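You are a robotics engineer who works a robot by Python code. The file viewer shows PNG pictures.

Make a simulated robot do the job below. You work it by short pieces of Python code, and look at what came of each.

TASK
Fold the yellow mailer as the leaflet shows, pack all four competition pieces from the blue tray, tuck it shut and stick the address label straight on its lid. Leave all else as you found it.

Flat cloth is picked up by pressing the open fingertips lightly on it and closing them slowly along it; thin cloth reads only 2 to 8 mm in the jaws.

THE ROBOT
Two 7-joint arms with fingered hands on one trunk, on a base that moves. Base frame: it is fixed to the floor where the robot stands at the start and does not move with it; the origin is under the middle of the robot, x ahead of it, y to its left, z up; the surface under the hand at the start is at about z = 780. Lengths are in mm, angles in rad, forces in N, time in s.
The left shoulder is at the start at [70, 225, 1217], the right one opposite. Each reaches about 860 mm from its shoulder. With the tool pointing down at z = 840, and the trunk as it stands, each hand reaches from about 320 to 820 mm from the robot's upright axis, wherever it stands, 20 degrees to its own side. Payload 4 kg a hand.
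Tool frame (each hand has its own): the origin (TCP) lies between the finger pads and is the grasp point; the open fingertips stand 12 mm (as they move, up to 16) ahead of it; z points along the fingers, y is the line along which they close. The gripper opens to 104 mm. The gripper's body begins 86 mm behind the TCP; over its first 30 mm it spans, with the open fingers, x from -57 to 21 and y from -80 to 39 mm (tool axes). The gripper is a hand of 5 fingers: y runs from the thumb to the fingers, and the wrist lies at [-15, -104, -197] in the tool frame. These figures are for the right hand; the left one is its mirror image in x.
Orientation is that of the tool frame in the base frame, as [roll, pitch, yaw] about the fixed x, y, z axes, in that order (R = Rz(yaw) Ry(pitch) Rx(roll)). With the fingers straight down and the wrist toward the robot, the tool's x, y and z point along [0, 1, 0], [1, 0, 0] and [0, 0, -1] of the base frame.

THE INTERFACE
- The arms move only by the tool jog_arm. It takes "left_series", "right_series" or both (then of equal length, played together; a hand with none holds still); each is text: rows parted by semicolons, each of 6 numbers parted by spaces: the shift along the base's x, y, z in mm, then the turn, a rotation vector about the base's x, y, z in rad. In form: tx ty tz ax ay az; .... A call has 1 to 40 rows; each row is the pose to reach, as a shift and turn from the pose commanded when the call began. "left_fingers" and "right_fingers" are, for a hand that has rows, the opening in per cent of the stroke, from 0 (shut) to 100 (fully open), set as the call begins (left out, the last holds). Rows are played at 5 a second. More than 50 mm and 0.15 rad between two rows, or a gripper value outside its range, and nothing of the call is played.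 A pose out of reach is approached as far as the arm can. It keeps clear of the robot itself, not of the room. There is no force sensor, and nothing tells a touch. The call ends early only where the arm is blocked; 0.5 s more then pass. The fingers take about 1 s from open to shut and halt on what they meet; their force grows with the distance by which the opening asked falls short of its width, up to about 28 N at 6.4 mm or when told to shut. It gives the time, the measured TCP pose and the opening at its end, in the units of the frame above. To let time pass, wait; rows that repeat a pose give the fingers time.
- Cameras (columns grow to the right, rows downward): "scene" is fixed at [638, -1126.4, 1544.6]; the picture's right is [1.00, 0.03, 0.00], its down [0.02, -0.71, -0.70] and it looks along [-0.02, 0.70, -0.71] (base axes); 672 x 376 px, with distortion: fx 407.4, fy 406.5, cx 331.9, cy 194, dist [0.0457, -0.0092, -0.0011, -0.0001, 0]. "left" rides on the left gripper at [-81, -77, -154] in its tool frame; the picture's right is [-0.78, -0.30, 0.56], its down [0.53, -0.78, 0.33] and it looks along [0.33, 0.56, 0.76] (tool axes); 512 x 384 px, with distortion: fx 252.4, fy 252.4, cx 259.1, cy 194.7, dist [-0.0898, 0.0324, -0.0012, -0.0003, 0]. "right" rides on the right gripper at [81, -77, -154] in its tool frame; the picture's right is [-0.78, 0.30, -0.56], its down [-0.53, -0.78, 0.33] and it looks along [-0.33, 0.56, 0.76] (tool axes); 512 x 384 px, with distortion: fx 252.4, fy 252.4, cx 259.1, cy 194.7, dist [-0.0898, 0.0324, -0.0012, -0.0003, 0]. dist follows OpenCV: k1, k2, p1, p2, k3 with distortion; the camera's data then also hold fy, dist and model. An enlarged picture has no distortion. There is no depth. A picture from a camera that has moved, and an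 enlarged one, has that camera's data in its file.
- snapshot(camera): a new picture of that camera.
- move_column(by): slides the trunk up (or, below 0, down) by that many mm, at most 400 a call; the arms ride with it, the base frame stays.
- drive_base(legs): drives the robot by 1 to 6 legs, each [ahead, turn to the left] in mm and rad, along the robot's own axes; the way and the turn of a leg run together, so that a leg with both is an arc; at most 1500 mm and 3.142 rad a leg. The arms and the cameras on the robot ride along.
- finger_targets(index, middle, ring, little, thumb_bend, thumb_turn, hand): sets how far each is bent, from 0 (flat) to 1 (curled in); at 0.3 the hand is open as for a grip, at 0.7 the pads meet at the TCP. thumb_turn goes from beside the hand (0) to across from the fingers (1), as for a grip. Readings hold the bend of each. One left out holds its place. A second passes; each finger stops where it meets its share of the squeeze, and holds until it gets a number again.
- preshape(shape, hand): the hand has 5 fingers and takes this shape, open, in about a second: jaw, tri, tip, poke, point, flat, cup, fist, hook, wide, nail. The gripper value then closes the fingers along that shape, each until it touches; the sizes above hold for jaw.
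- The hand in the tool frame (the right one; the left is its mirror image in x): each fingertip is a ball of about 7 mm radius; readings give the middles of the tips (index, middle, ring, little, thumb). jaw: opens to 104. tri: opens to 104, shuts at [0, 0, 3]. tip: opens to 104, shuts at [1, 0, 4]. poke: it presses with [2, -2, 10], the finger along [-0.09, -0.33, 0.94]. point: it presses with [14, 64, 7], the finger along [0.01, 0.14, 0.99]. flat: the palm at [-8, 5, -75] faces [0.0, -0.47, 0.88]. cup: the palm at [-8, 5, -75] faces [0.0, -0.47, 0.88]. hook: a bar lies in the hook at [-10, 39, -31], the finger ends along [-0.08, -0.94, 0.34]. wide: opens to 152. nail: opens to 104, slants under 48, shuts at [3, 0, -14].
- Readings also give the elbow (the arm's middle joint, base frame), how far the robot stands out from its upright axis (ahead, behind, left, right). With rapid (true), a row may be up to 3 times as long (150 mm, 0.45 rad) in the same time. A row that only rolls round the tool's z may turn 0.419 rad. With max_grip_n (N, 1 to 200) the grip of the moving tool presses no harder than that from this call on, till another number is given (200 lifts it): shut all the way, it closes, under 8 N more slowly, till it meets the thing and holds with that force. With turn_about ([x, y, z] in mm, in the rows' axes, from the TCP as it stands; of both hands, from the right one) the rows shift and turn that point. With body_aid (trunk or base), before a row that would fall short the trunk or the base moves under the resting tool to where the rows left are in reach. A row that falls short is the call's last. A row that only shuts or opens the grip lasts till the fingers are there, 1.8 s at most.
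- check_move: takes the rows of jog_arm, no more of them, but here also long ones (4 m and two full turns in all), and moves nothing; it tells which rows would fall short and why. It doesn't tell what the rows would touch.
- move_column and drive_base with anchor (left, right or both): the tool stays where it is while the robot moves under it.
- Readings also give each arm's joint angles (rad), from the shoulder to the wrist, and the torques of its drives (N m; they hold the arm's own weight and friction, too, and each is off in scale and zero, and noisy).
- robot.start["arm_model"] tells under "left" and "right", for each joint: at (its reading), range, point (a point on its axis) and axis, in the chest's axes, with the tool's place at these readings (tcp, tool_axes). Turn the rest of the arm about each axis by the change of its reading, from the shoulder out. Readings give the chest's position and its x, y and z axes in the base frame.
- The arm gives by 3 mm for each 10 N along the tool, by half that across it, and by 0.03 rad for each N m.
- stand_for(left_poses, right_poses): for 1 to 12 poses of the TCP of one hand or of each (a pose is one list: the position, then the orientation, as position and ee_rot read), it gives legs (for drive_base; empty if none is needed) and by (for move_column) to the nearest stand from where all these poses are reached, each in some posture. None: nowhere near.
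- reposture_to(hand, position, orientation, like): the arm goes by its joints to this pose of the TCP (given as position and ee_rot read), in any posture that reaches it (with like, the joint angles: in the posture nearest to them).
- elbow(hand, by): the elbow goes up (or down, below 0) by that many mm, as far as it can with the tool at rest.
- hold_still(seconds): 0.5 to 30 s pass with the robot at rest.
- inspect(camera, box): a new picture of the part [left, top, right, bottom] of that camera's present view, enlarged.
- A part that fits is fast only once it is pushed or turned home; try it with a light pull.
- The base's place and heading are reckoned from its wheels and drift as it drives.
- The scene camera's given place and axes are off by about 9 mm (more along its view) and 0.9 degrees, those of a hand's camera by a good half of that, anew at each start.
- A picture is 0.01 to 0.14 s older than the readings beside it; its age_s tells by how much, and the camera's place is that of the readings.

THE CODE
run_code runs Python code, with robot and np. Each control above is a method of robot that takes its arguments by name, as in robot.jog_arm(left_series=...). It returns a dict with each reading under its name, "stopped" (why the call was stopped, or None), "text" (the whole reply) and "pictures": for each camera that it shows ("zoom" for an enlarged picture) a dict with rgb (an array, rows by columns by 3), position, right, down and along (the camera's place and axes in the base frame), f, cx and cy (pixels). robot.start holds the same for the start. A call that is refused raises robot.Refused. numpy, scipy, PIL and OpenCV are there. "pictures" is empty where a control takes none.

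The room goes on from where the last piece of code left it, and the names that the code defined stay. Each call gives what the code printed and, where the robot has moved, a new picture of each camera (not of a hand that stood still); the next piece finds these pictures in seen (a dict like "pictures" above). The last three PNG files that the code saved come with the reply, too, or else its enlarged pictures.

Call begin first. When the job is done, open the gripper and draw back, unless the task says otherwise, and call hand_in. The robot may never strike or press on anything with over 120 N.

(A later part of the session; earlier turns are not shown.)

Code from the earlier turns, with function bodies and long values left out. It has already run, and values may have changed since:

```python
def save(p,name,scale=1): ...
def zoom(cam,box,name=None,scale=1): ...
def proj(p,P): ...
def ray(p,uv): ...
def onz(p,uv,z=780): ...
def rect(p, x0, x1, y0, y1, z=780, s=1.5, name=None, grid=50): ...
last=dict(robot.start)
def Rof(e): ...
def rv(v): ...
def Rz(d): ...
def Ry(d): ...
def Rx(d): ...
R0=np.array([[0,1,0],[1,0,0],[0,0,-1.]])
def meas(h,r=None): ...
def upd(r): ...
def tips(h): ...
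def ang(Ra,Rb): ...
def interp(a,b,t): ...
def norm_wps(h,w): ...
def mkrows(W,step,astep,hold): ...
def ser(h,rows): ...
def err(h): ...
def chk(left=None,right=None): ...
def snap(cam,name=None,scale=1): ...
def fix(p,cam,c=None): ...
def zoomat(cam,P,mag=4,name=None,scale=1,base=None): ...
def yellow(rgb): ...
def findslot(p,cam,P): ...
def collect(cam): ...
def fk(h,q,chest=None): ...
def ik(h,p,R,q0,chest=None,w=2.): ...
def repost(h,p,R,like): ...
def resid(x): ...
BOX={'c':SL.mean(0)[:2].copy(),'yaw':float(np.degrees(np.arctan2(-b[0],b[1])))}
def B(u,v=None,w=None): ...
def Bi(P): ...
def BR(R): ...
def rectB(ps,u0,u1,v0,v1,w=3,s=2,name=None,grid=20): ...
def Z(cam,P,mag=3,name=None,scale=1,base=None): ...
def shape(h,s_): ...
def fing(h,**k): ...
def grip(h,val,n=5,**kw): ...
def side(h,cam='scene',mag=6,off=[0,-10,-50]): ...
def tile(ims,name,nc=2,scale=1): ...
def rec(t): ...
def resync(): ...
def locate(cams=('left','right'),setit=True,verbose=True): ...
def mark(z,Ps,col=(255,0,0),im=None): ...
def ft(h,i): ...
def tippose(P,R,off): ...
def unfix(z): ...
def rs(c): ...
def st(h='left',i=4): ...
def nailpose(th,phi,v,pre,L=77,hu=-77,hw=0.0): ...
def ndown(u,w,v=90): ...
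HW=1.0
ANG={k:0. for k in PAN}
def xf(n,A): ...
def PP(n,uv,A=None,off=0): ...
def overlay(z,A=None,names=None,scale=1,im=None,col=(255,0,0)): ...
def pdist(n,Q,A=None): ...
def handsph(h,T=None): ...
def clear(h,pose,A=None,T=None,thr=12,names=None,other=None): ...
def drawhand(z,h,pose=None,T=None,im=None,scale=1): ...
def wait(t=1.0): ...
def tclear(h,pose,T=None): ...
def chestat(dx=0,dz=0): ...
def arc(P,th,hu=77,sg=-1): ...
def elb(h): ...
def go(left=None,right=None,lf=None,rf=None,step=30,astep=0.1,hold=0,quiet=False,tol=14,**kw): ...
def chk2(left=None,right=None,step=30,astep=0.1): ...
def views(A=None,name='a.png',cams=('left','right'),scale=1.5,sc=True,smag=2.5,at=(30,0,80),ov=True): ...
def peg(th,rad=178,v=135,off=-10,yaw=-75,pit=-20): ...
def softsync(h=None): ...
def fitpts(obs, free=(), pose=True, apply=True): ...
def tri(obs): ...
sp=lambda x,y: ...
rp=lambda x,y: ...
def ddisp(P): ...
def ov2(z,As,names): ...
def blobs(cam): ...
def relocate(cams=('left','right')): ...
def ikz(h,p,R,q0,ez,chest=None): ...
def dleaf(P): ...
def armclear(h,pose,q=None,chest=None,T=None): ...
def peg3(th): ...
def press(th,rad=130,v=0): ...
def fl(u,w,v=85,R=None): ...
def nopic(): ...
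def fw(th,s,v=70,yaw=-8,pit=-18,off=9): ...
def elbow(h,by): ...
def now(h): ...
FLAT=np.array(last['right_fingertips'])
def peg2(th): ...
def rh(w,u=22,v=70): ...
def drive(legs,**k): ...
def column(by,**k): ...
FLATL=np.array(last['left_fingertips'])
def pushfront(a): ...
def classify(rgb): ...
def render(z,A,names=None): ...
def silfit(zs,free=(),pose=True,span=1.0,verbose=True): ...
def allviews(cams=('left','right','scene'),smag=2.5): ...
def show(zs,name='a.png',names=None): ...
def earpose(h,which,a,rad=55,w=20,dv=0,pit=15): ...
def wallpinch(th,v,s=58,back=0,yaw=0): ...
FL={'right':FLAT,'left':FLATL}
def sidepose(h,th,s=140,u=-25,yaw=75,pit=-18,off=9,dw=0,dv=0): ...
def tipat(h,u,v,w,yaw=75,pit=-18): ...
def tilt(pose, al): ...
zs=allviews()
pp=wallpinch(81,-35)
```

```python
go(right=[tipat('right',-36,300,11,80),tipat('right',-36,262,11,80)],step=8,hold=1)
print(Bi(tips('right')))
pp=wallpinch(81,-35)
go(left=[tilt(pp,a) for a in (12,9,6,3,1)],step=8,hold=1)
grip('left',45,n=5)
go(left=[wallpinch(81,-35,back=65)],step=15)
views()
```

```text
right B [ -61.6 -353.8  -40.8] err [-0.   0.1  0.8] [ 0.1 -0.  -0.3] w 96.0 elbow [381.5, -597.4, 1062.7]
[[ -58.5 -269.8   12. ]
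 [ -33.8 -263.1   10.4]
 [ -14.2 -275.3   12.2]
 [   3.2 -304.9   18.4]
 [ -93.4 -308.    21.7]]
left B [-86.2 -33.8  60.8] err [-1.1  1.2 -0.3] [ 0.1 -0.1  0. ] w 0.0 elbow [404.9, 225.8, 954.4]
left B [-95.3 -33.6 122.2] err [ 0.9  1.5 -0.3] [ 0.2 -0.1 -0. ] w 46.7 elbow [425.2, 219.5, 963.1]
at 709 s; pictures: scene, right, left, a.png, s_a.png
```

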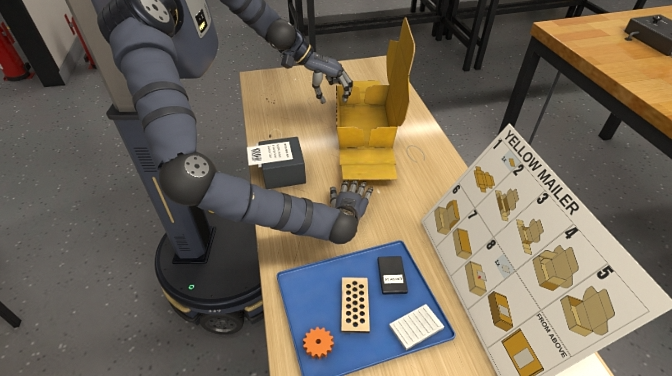

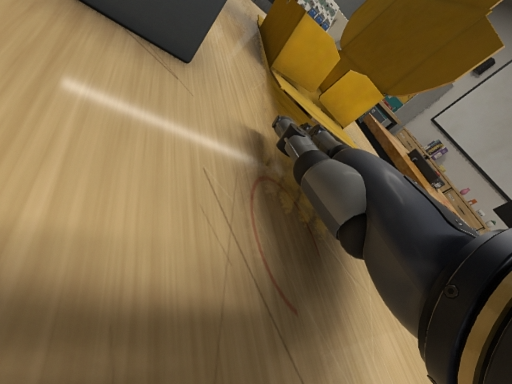

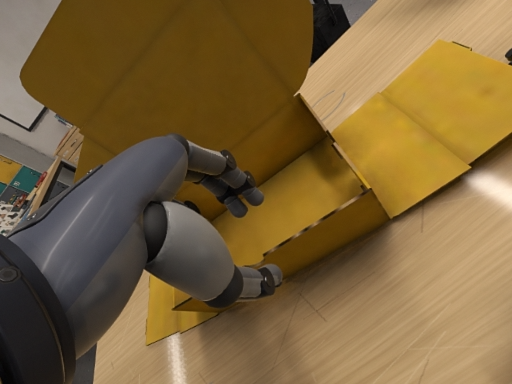

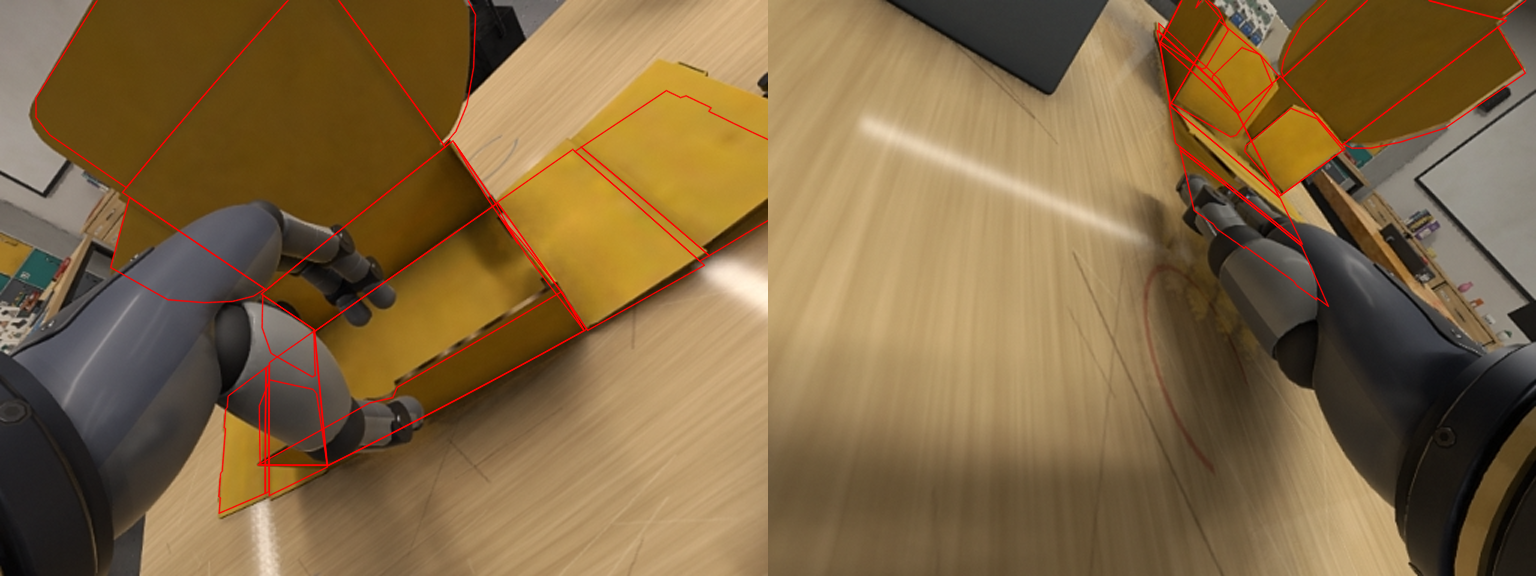

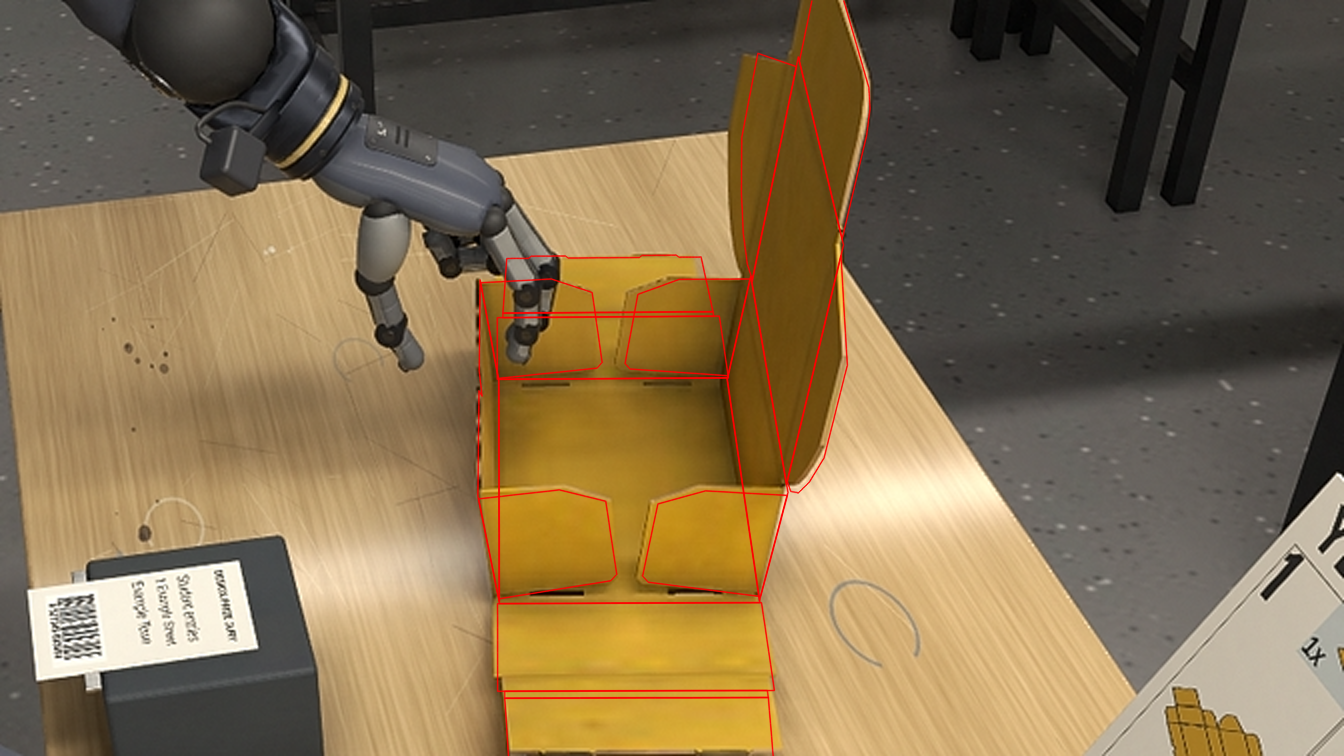

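```python
RH=BR(Rz(-80)@R0)
shape('left','jaw')
JAWL=np.array(last['left_fingertips']); print(JAWL)
pl=[(B(-60,-25,125),BR(Rz(-40)@R0)),(B(-12,-20,110),RH),(B(-12,-20,40),RH),(B(-12,-20,6),RH)]
for p in pl: print(clear('left',p),armclear('left',p))
print(chk2(left=pl))
go(left=pl[:3],lf=100,step=20); go(left=pl[3:],step=7,hold=2)
for th in (10,20,35,50,65,80,90):
    p=sidepose('right',th,s=138,u=-15,yaw=80)
    print(th,clear('right',p,A={'sideR':th},T=FLAT,other=(meas('left'),None)))
ANG['sideR']=10
views()
```

```text
[[ -5.3  57.8   3. ]
 [ 10.9  58.6   5.5]
 [ 27.5  50.4   1.7]
 [ 43.1  48.1 -14.2]
 [  0.4 -58.6   2.3]]
 ik 0 q4 2.02 q6 -1.33 elbow [ 441.  273. 1009.] disp: hand 183 fore 271 leaf 370
 ik 0 q4 1.58 q6 -1.44 elbow [455. 218. 990.] disp: hand 196 fore 313 leaf 344
 ik 0 q4 1.47 q6 -1.30 elbow [438. 215. 973.] disp: hand 194 fore 281 leaf 337
base:middle2 -8- | table:middle2 -6 ik 0 q4 1.39 q6 -1.23 elbow [431. 210. 965.] disp: hand 194 fore 267 leaf 335
every row is in reach
left B [-11.6 -19.5  40.6] err [0.4 0.5 0.6] [-0.3  0.   0.1] w 97.9 elbow [468.8, 258.6, 1026.6]
left B [-11.4 -20.   11. ] err [0.6 0.  5. ] [-1.3 -0.6  0.1] w 95.7 elbow [460.4, 254.3, 1011.3]
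10 inR:index2 -8- | table:middle2 10
20 inR:index1 -9-
35 inR:middle1 -4-
50 inR:middle2 0-
65 inR:middle2 -0-
80 inR:middle2 -0-
90 inR:middle2 -0-
at 718 s; pictures: scene, left, a.png, s_a.png
```

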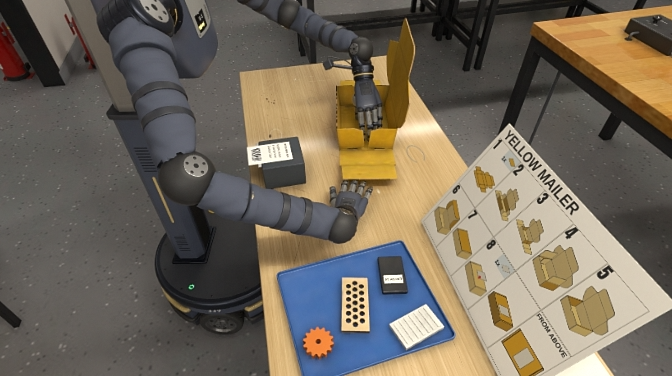

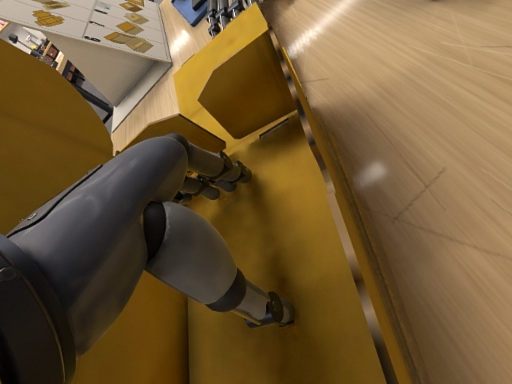

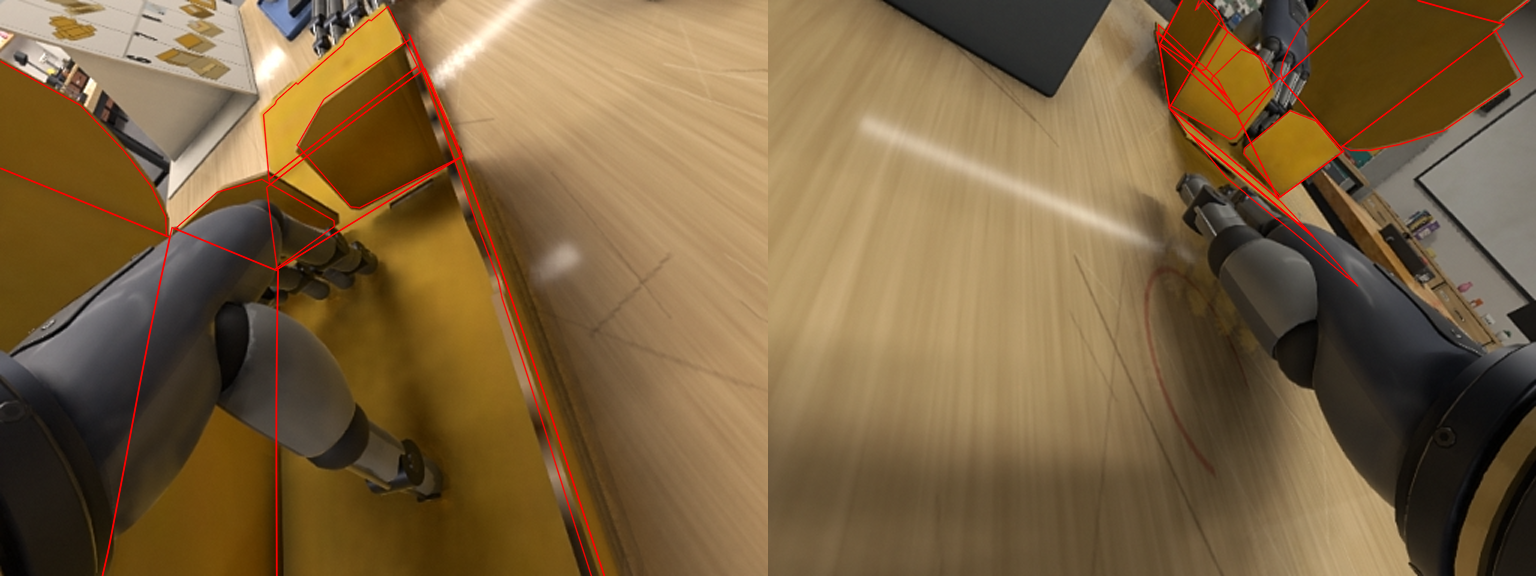

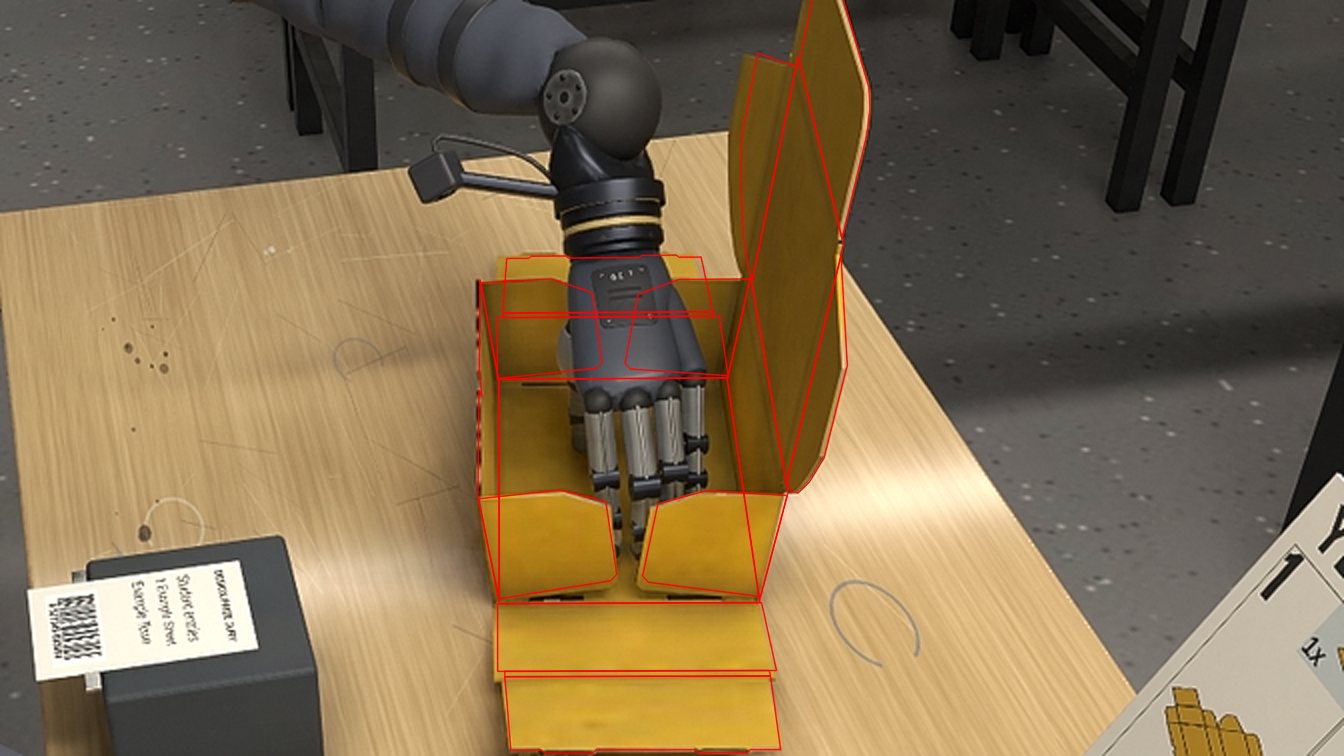

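```python
go(right=[sidepose('right',th,s=137,u=u,yaw=80) for th,u in ((8,-33),(15,-26),(25,-18),(35,-12),(45,-8),(55,-5),(65,-5))],step=9,hold=2)
ANG['sideR']=58; ANG['spR']=8; ANG['inR']=8
zs=allviews(); silfit(zs,['sideR','spR'],span=1.5); show(zs)
```

```text
right B [ -31.7 -280.5   69.1] err [-1.1 -1.5  0.4] [ 0.1 -0.1 -0.4] w 96.0 elbow [399.9, -603.1, 1102.0]
silfit [708.2 -58.6] 0.63 {'sideR': 87.8, 'spR': 21.0} cost 16540 -> 13391
at 726 s; pictures: scene, right, a.png, s_a.png
```

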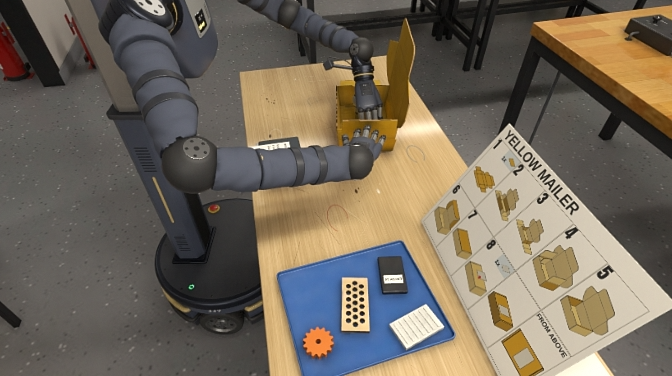

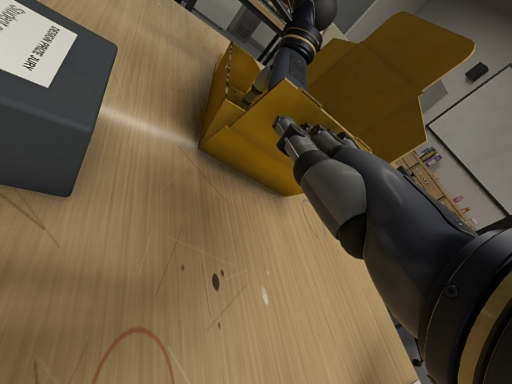

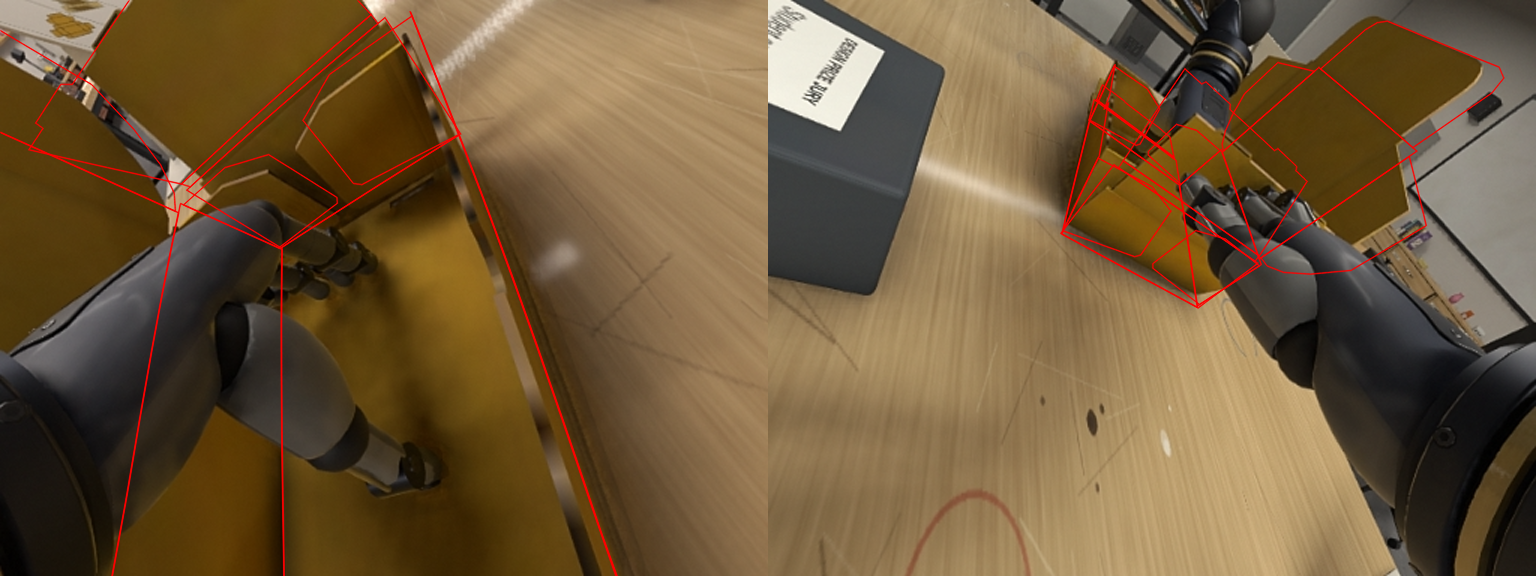

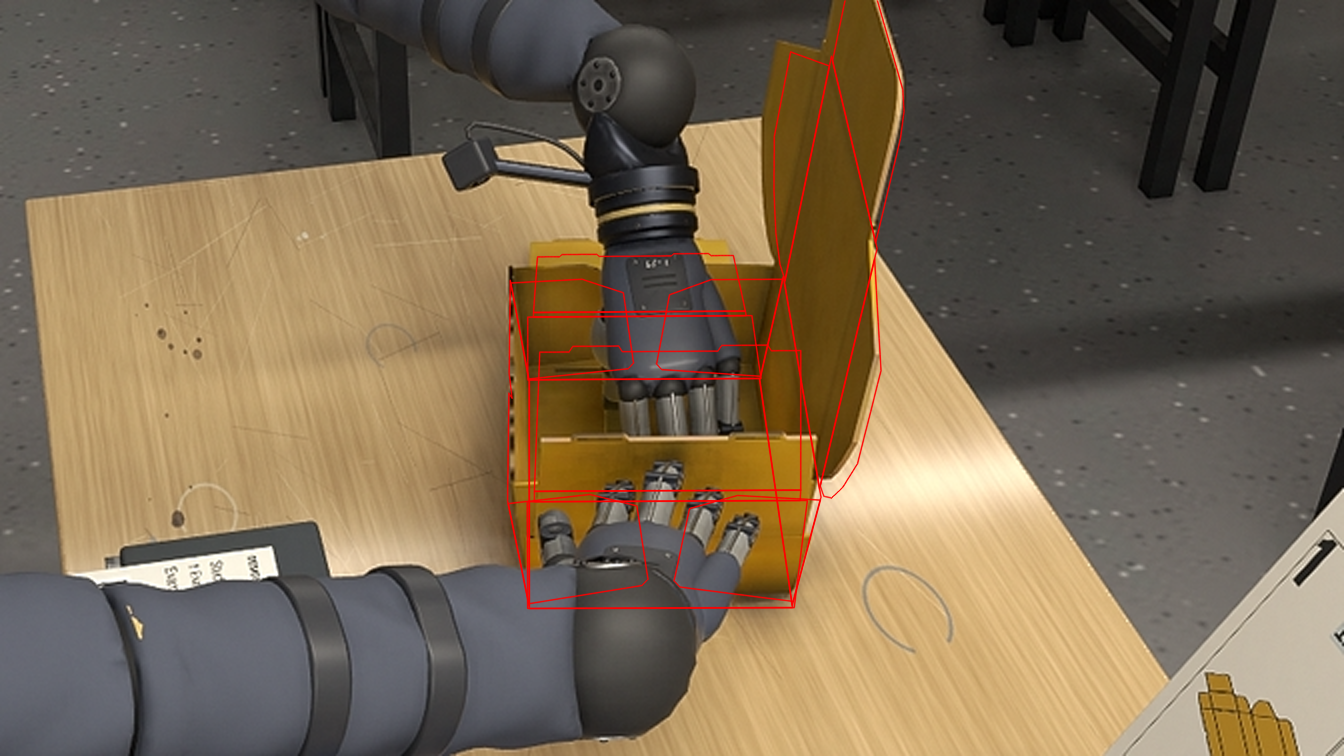

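```python
BOX['c']=np.array([708.5,-40.8]); BOX['yaw']=0.63
ANG.update(sideR=58,spR=8,inR=8,back=85)
show(zs)
```

```text
at 726 s; pictures: a.png, s_a.png
```

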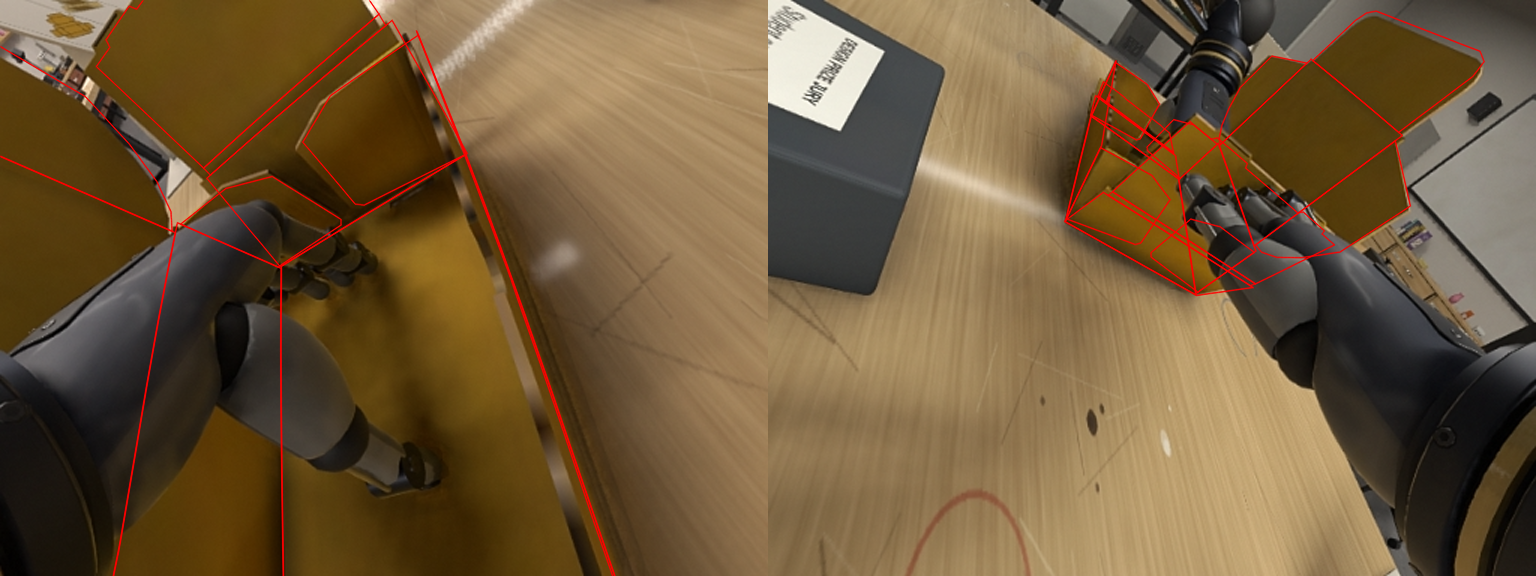

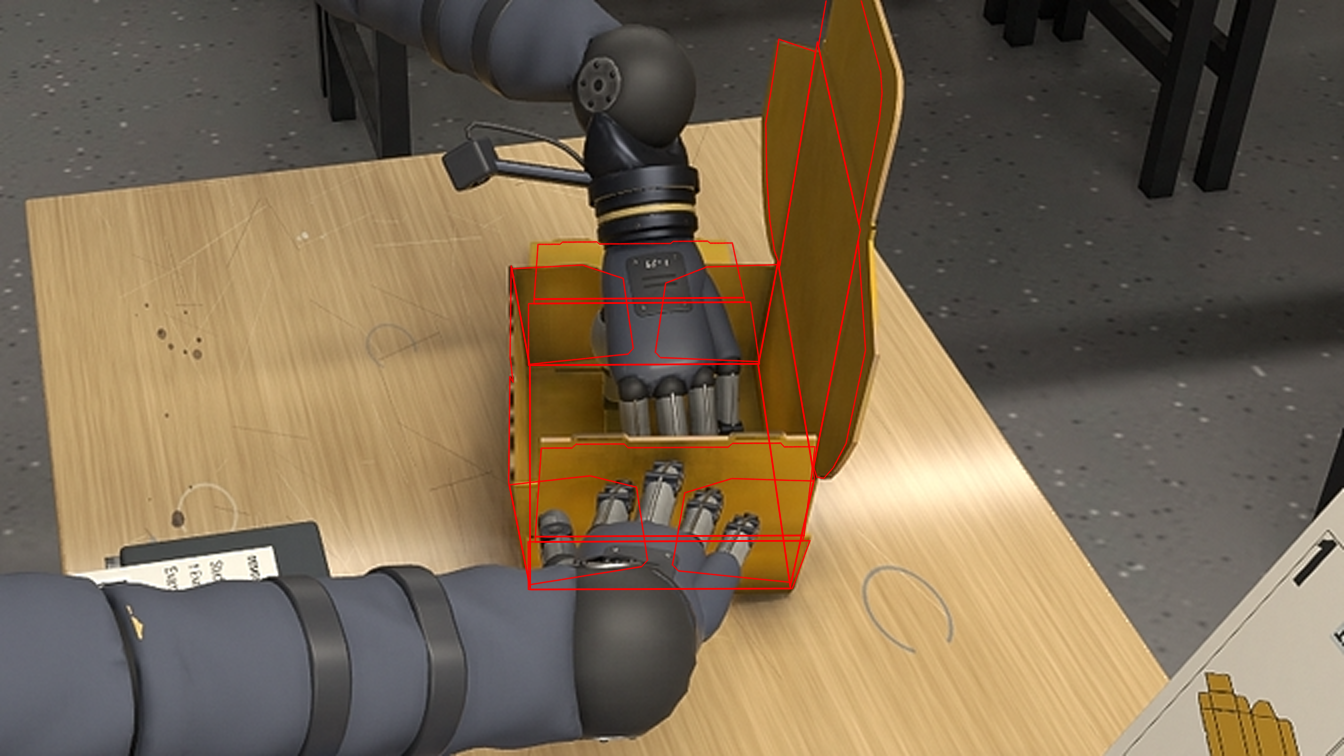

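```python
go(right=[sidepose('right',th,s=137,u=-3,yaw=80) for th in (72,80,87,94)],step=8,hold=4)
ANG.update(sideR=89,spR=5,inR=5)
zs=allviews(); show(zs)
go(right=[sidepose('right',th,s=137,u=-3,yaw=80) for th in (85,75,65,55,45)]+[sidepose('right',45,s=137,u=-3,yaw=80,dv=40)],step=14,hold=2)
ANG.update(sideR=58,spR=0,inR=0)
zs=allviews(); show(zs,'b.png')
```

```text
right B [ -28.6 -212.3   87.3] err [-0.1  0.1  1.6] [ 0.1 -0.2 -0.4] w 96.0 elbow [424.3, -589.0, 1097.9]
right B [ -29.2 -356.3   40.6] err [-0.7 -0.1  1.7] [ 0.  -0.1 -0.2] w 96.0 elbow [389.5, -607.9, 1096.0]
at 734 s; pictures: scene, right, s_a.png, b.png, s_b.png
```

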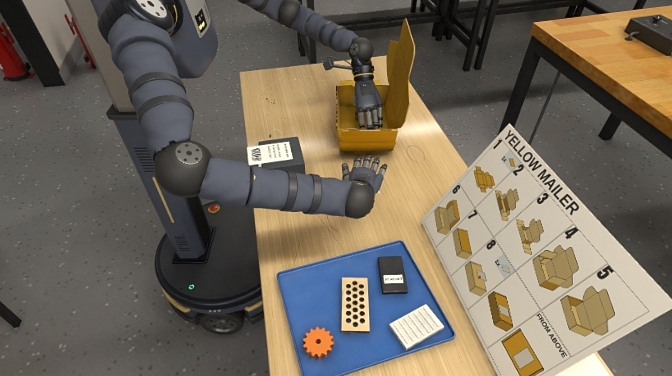

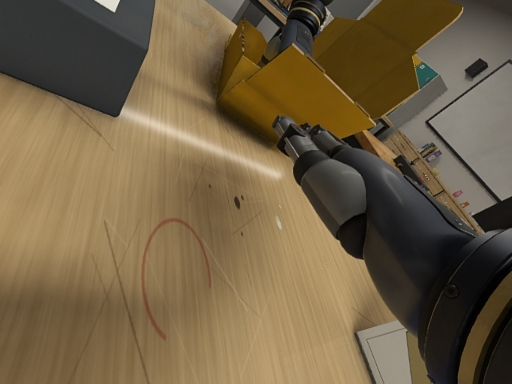

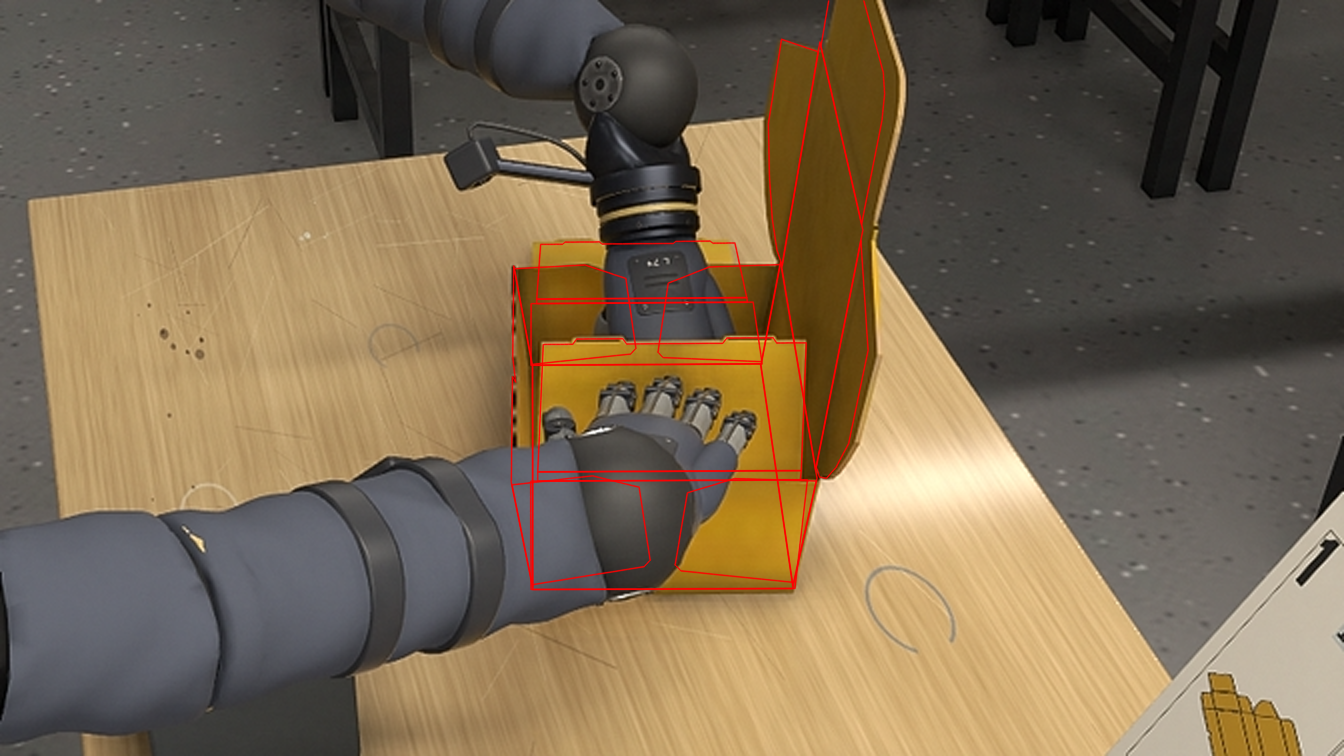

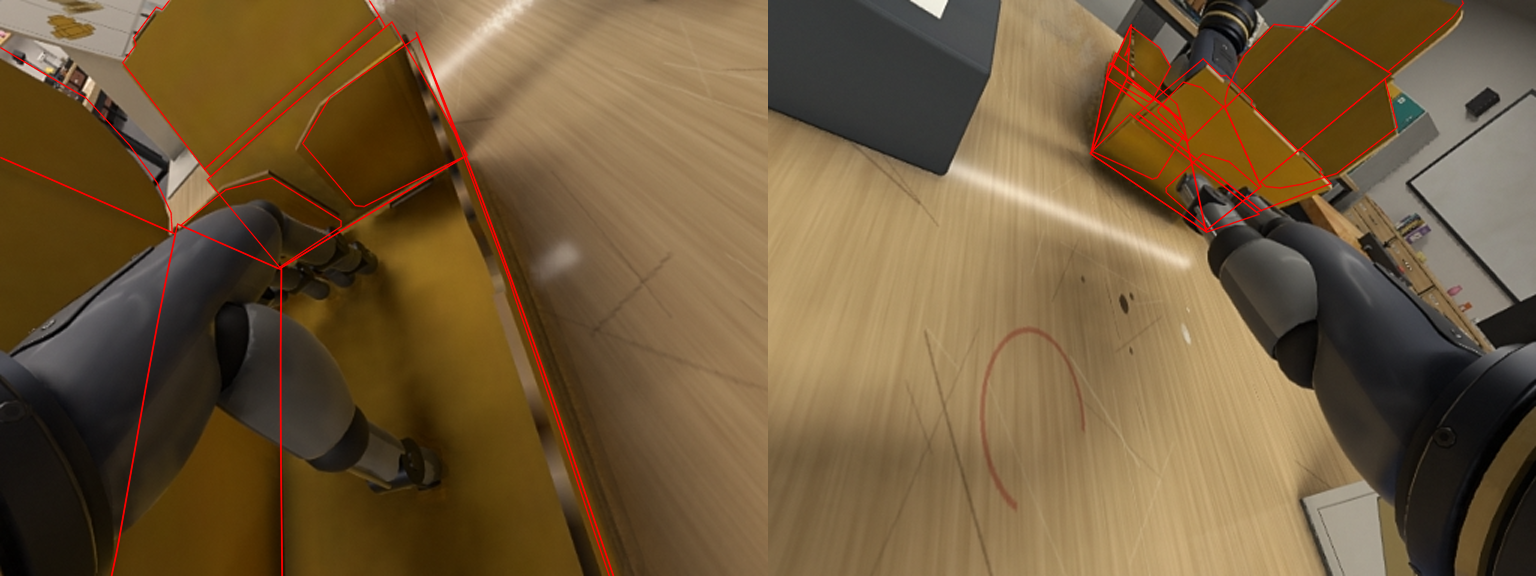

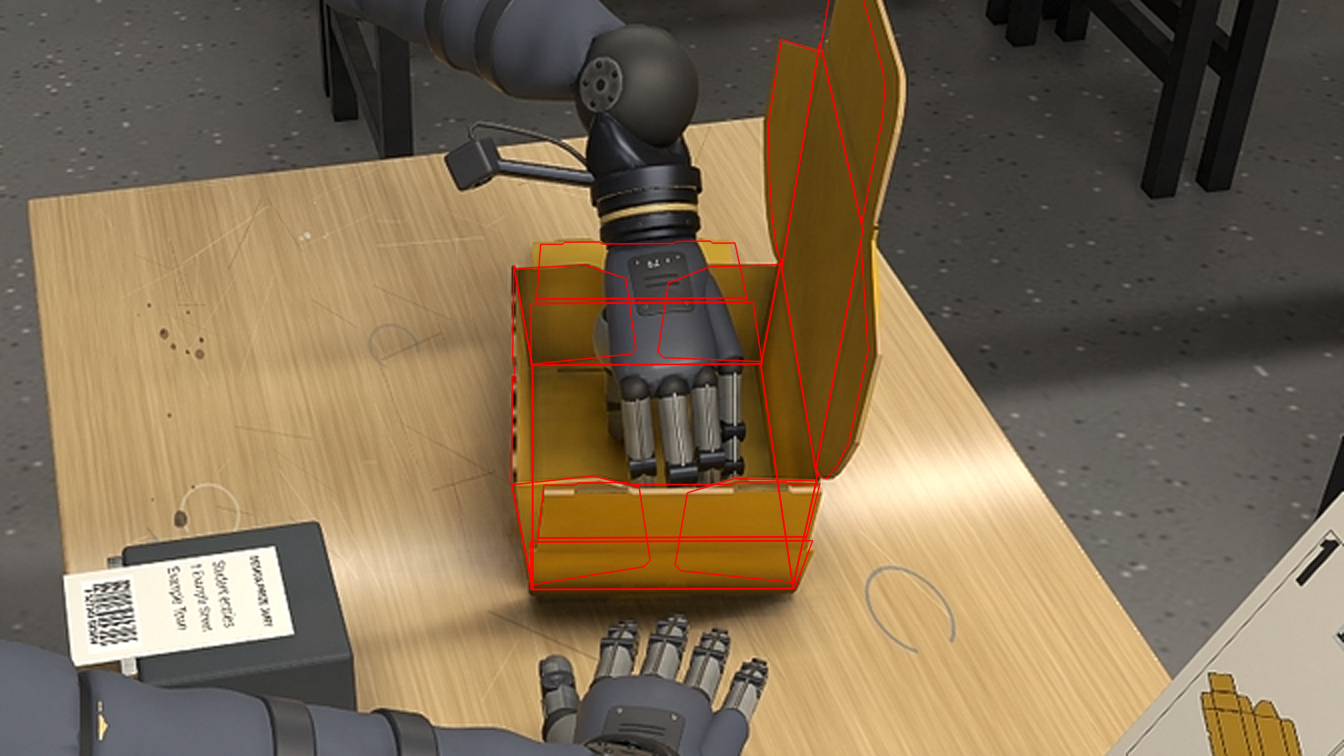

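```python
ANG.update(sideR=56,spR=0,inR=0,back=85,lid=-2.5)
RH=BR(Rz(-80)@R0)
pl=[(B(-12,-20,40),RH),(B(-15,-10,120),RH),(B(-40,150,150),RH),(B(-50,330,100),RH)]
print(chk2(left=pl+[tipat('left',-36,305,90,80),tipat('left',-36,305,12,80),tipat('left',-36,262,11,80)]))
for yaw in (70,80):
  for p in [tipat('left',-36,305,12,yaw),tipat('left',-36,262,11,yaw),sidepose('left',50,u=-5,yaw=yaw),sidepose('left',94,u=-3,yaw=yaw)]: print(yaw,armclear('left',p,T=FLATL))
pp=wallpinch(81,35)
pr=[(B(-60,-350,150),BR(Rz(70)@Ry(-10)@R0)),(B(-130,-200,200),BR(Rz(35)@Ry(-10)@R0)),wallpinch(81,35,back=70),pp,tilt(pp,15)]
for p in pr: print(armclear('right',p),clear('right',p))
print(chk2(right=pr))
```

```text
every row is in reach
70 ik 0 q4 0.76 q6 -1.41 elbow [ 334.  368. 1025.] disp: hand 467 fore 556 leaf 719
70 ik 0 q4 0.98 q6 -1.29 elbow [ 312.  370. 1017.] disp: hand 426 fore 560 leaf 677
70 ik 0 q4 1.30 q6 -1.20 elbow [ 311.  392. 1050.] disp: hand 397 fore 566 leaf 628
70 ik 0 q4 1.61 q6 -0.98 elbow [ 319.  397. 1061.] disp: hand 317 fore 495 leaf 537
80 ik 1 q4 0.19 q6 -1.66 elbow [ 428.  327. 1049.] disp: hand 472 fore 506 leaf 719
80 ik 0 q4 0.68 q6 -1.50 elbow [ 371.  350. 1024.] disp: hand 431 fore 531 leaf 677
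80 ik 0 q4 1.06 q6 -1.42 elbow [ 358.  374. 1048.] disp: hand 401 fore 558 leaf 628
80 ik 0 q4 1.42 q6 -1.23 elbow [ 355.  377. 1050.] disp: hand 321 fore 512 leaf 537
ik 0 q4 1.79 q6 -0.88 elbow [ 341. -646. 1166.] disp: hand 149 fore 287 leaf 200 
ik 7 q4 2.49 q6 -1.42 elbow [ 340. -550.  986.] disp: hand 187 fore 177 leaf 313 
ik 0 q4 1.90 q6 1.79 elbow [ 390. -273.  923.] disp: hand 205 fore 11 leaf 424 
ik 0 q4 1.77 q6 1.59 elbow [ 371. -291.  912.] disp: hand 163 fore 4 leaf 409 
ik 0 q4 1.68 q6 1.76 elbow [ 385. -229.  933.] disp: hand 214 fore 21 leaf 399 
right hand would fall short: row 11, 19, 20, 21, 22, 23, 24, 25, 26 (row 11: joint 4 at its end (1 is at the shoulder); short by 3.0 mm and 0.017 rad; the last pose is in reach with the trunk moved by 50.0 mm; with body_aid the robot looks for a place from which the rows are in reach)
at 738 s; pictures: scene
```

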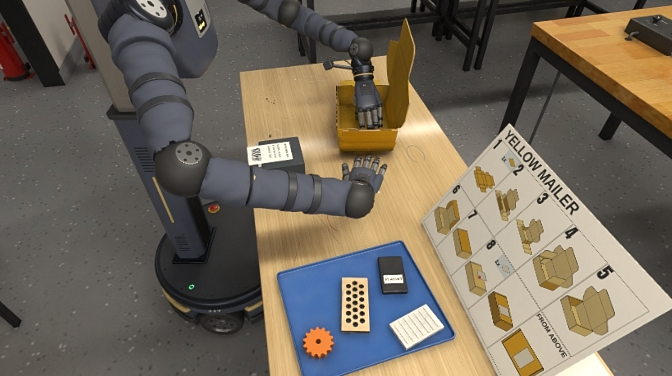

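```python
RH=BR(Rz(-80)@R0); RH2=BR(Rz(-70)@Ry(-10)@R0)
go(left=[(B(-12,-20,40),RH),(B(-15,-10,120),RH),(B(-40,150,150),RH2),(B(-55,340,90),RH2)],step=25)
shape('left','flat')
go(left=[tipat('left',-15,308,70,70),tipat('left',-15,308,14,70)],step=20,hold=2)
print(np.array(last['left_fingertips'])); print(Bi(tips('left')))
def presspose(th,pit=-30,yaw=80,over=35,dw=0):
    # middle fingertip 'over' mm past the edge; height found so that the hand just touches
    t=np.radians(th); ev=121+162*np.cos(t); ew=162*np.sin(t)
    for w in np.arange(ew+60,ew-40,-1.):
        p=tipat('right',5,ev-over,w,yaw,pit)
        C,r,nm=handsph('right',FLAT); Q=Bi(p[0]+C@p[1].T); d,_=pdist('inR',Q,{'sideR':th})
        if (d-r).min()<0: break
    return tipat('right',5,ev-over,w+dw,yaw,pit),nm[np.argmin(d-r)],w-ew
for th in (56,50,44,38):
    p,n_,w=presspose(th); print(th,n_,w,armclear('right',p,T=FLAT))
print(chk2(right=[tipat('right',0,270,170,80,-30),presspose(56,dw=25)[0],presspose(56)[0],presspose(38)[0]]))
zs=allviews(); show(zs)
```

```text
left B [-54.9 340.9  89.2] err [ 0.1  0.9 -0.8] [-0.2 -0.1 -0.2] w 103.0 elbow [311.0, 415.6, 1104.7]
left B [-58.7 394.4 -37.9] err [-0.8  1.3 -0.8] [ 0.  -0.1 -0.3] w 0.0 elbow [366.8, 360.0, 1037.6]
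[[-10.3  93.3 -19.2]
 [ 10.3 105.9 -19.3]
 [ 33.5  96.9 -24.9]
 [ 54.8  75.3 -35.8]
 [-39.7  57.1 -46.2]]
[[-40.6 312.9   9.2]
 [-17.2 308.6  13.2]
 [  1.2 326.1  15.8]
 [ 13.2 355.8  19.6]
 [-82.7 343.3  23.6]]
56 little2 11.0 ik 0 q4 1.41 q6 -0.92 elbow [ 402. -589. 1074.] disp: hand 127 fore 198 leaf 168
50 little2 11.0 ik 0 q4 1.36 q6 -0.96 elbow [ 400. -589. 1071.] disp: hand 120 fore 202 leaf 161
44 little2 11.0 ik 0 q4 1.31 q6 -1.00 elbow [ 399. -587. 1067.] disp: hand 113 fore 206 leaf 154
38 little2 11.0 ik 0 q4 1.25 q6 -1.03 elbow [ 399. -584. 1062.] disp: hand 108 fore 210 leaf 147
every row is in reach
at 748 s; pictures: scene, left, a.png, s_a.png
```

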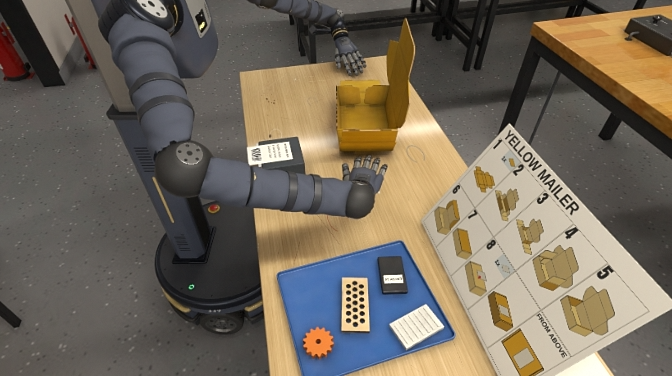

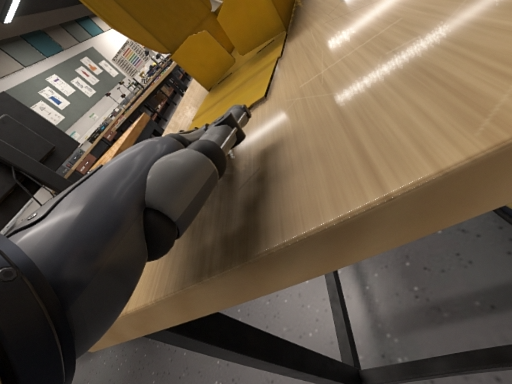

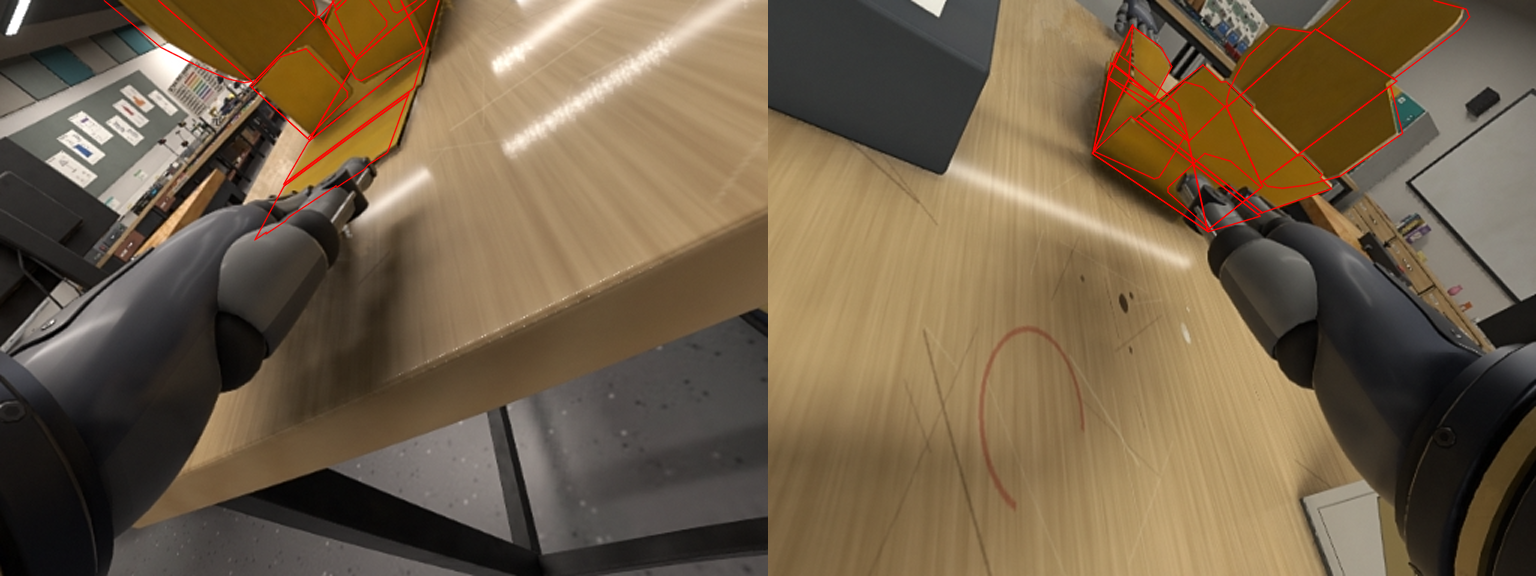

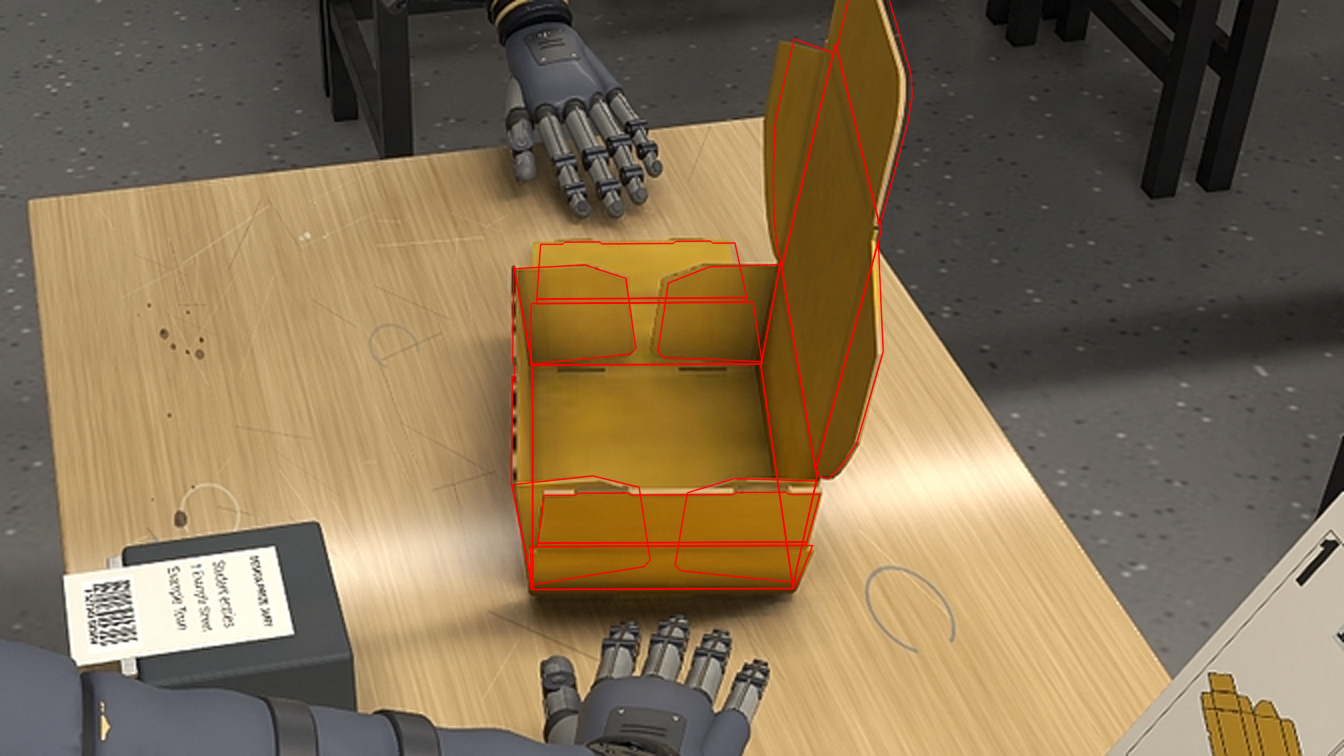

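```python
BOX['c']=np.array([707.5,-40.5]); BOX['yaw']=1.1
for th in (56,44): print(presspose(th,over=24)[1:])
go(right=[tipat('right',0,275,175,80,-30),presspose(56,over=24,dw=25)[0]],step=20)
go(right=[presspose(th,over=24)[0] for th in (56,52,48,44,41)],step=6,hold=2)
views()
```

```text
('ring2', np.float64(5.0))
('ring2', np.float64(5.0))
right B [ -17.6 -267.    93. ] err [ 0.7 -0.3 -0.1] [-0.2 -0.   0.1] w 96.0 elbow [401.6, -598.2, 1089.2]
right B [ -18.2 -296.5   41.1] err [0.1 1.9 1. ] [-0.2 -0.   0.1] w 96.0 elbow [402.0, -585.3, 1064.9]
at 754 s; pictures: scene, right, a.png, s_a.png
```

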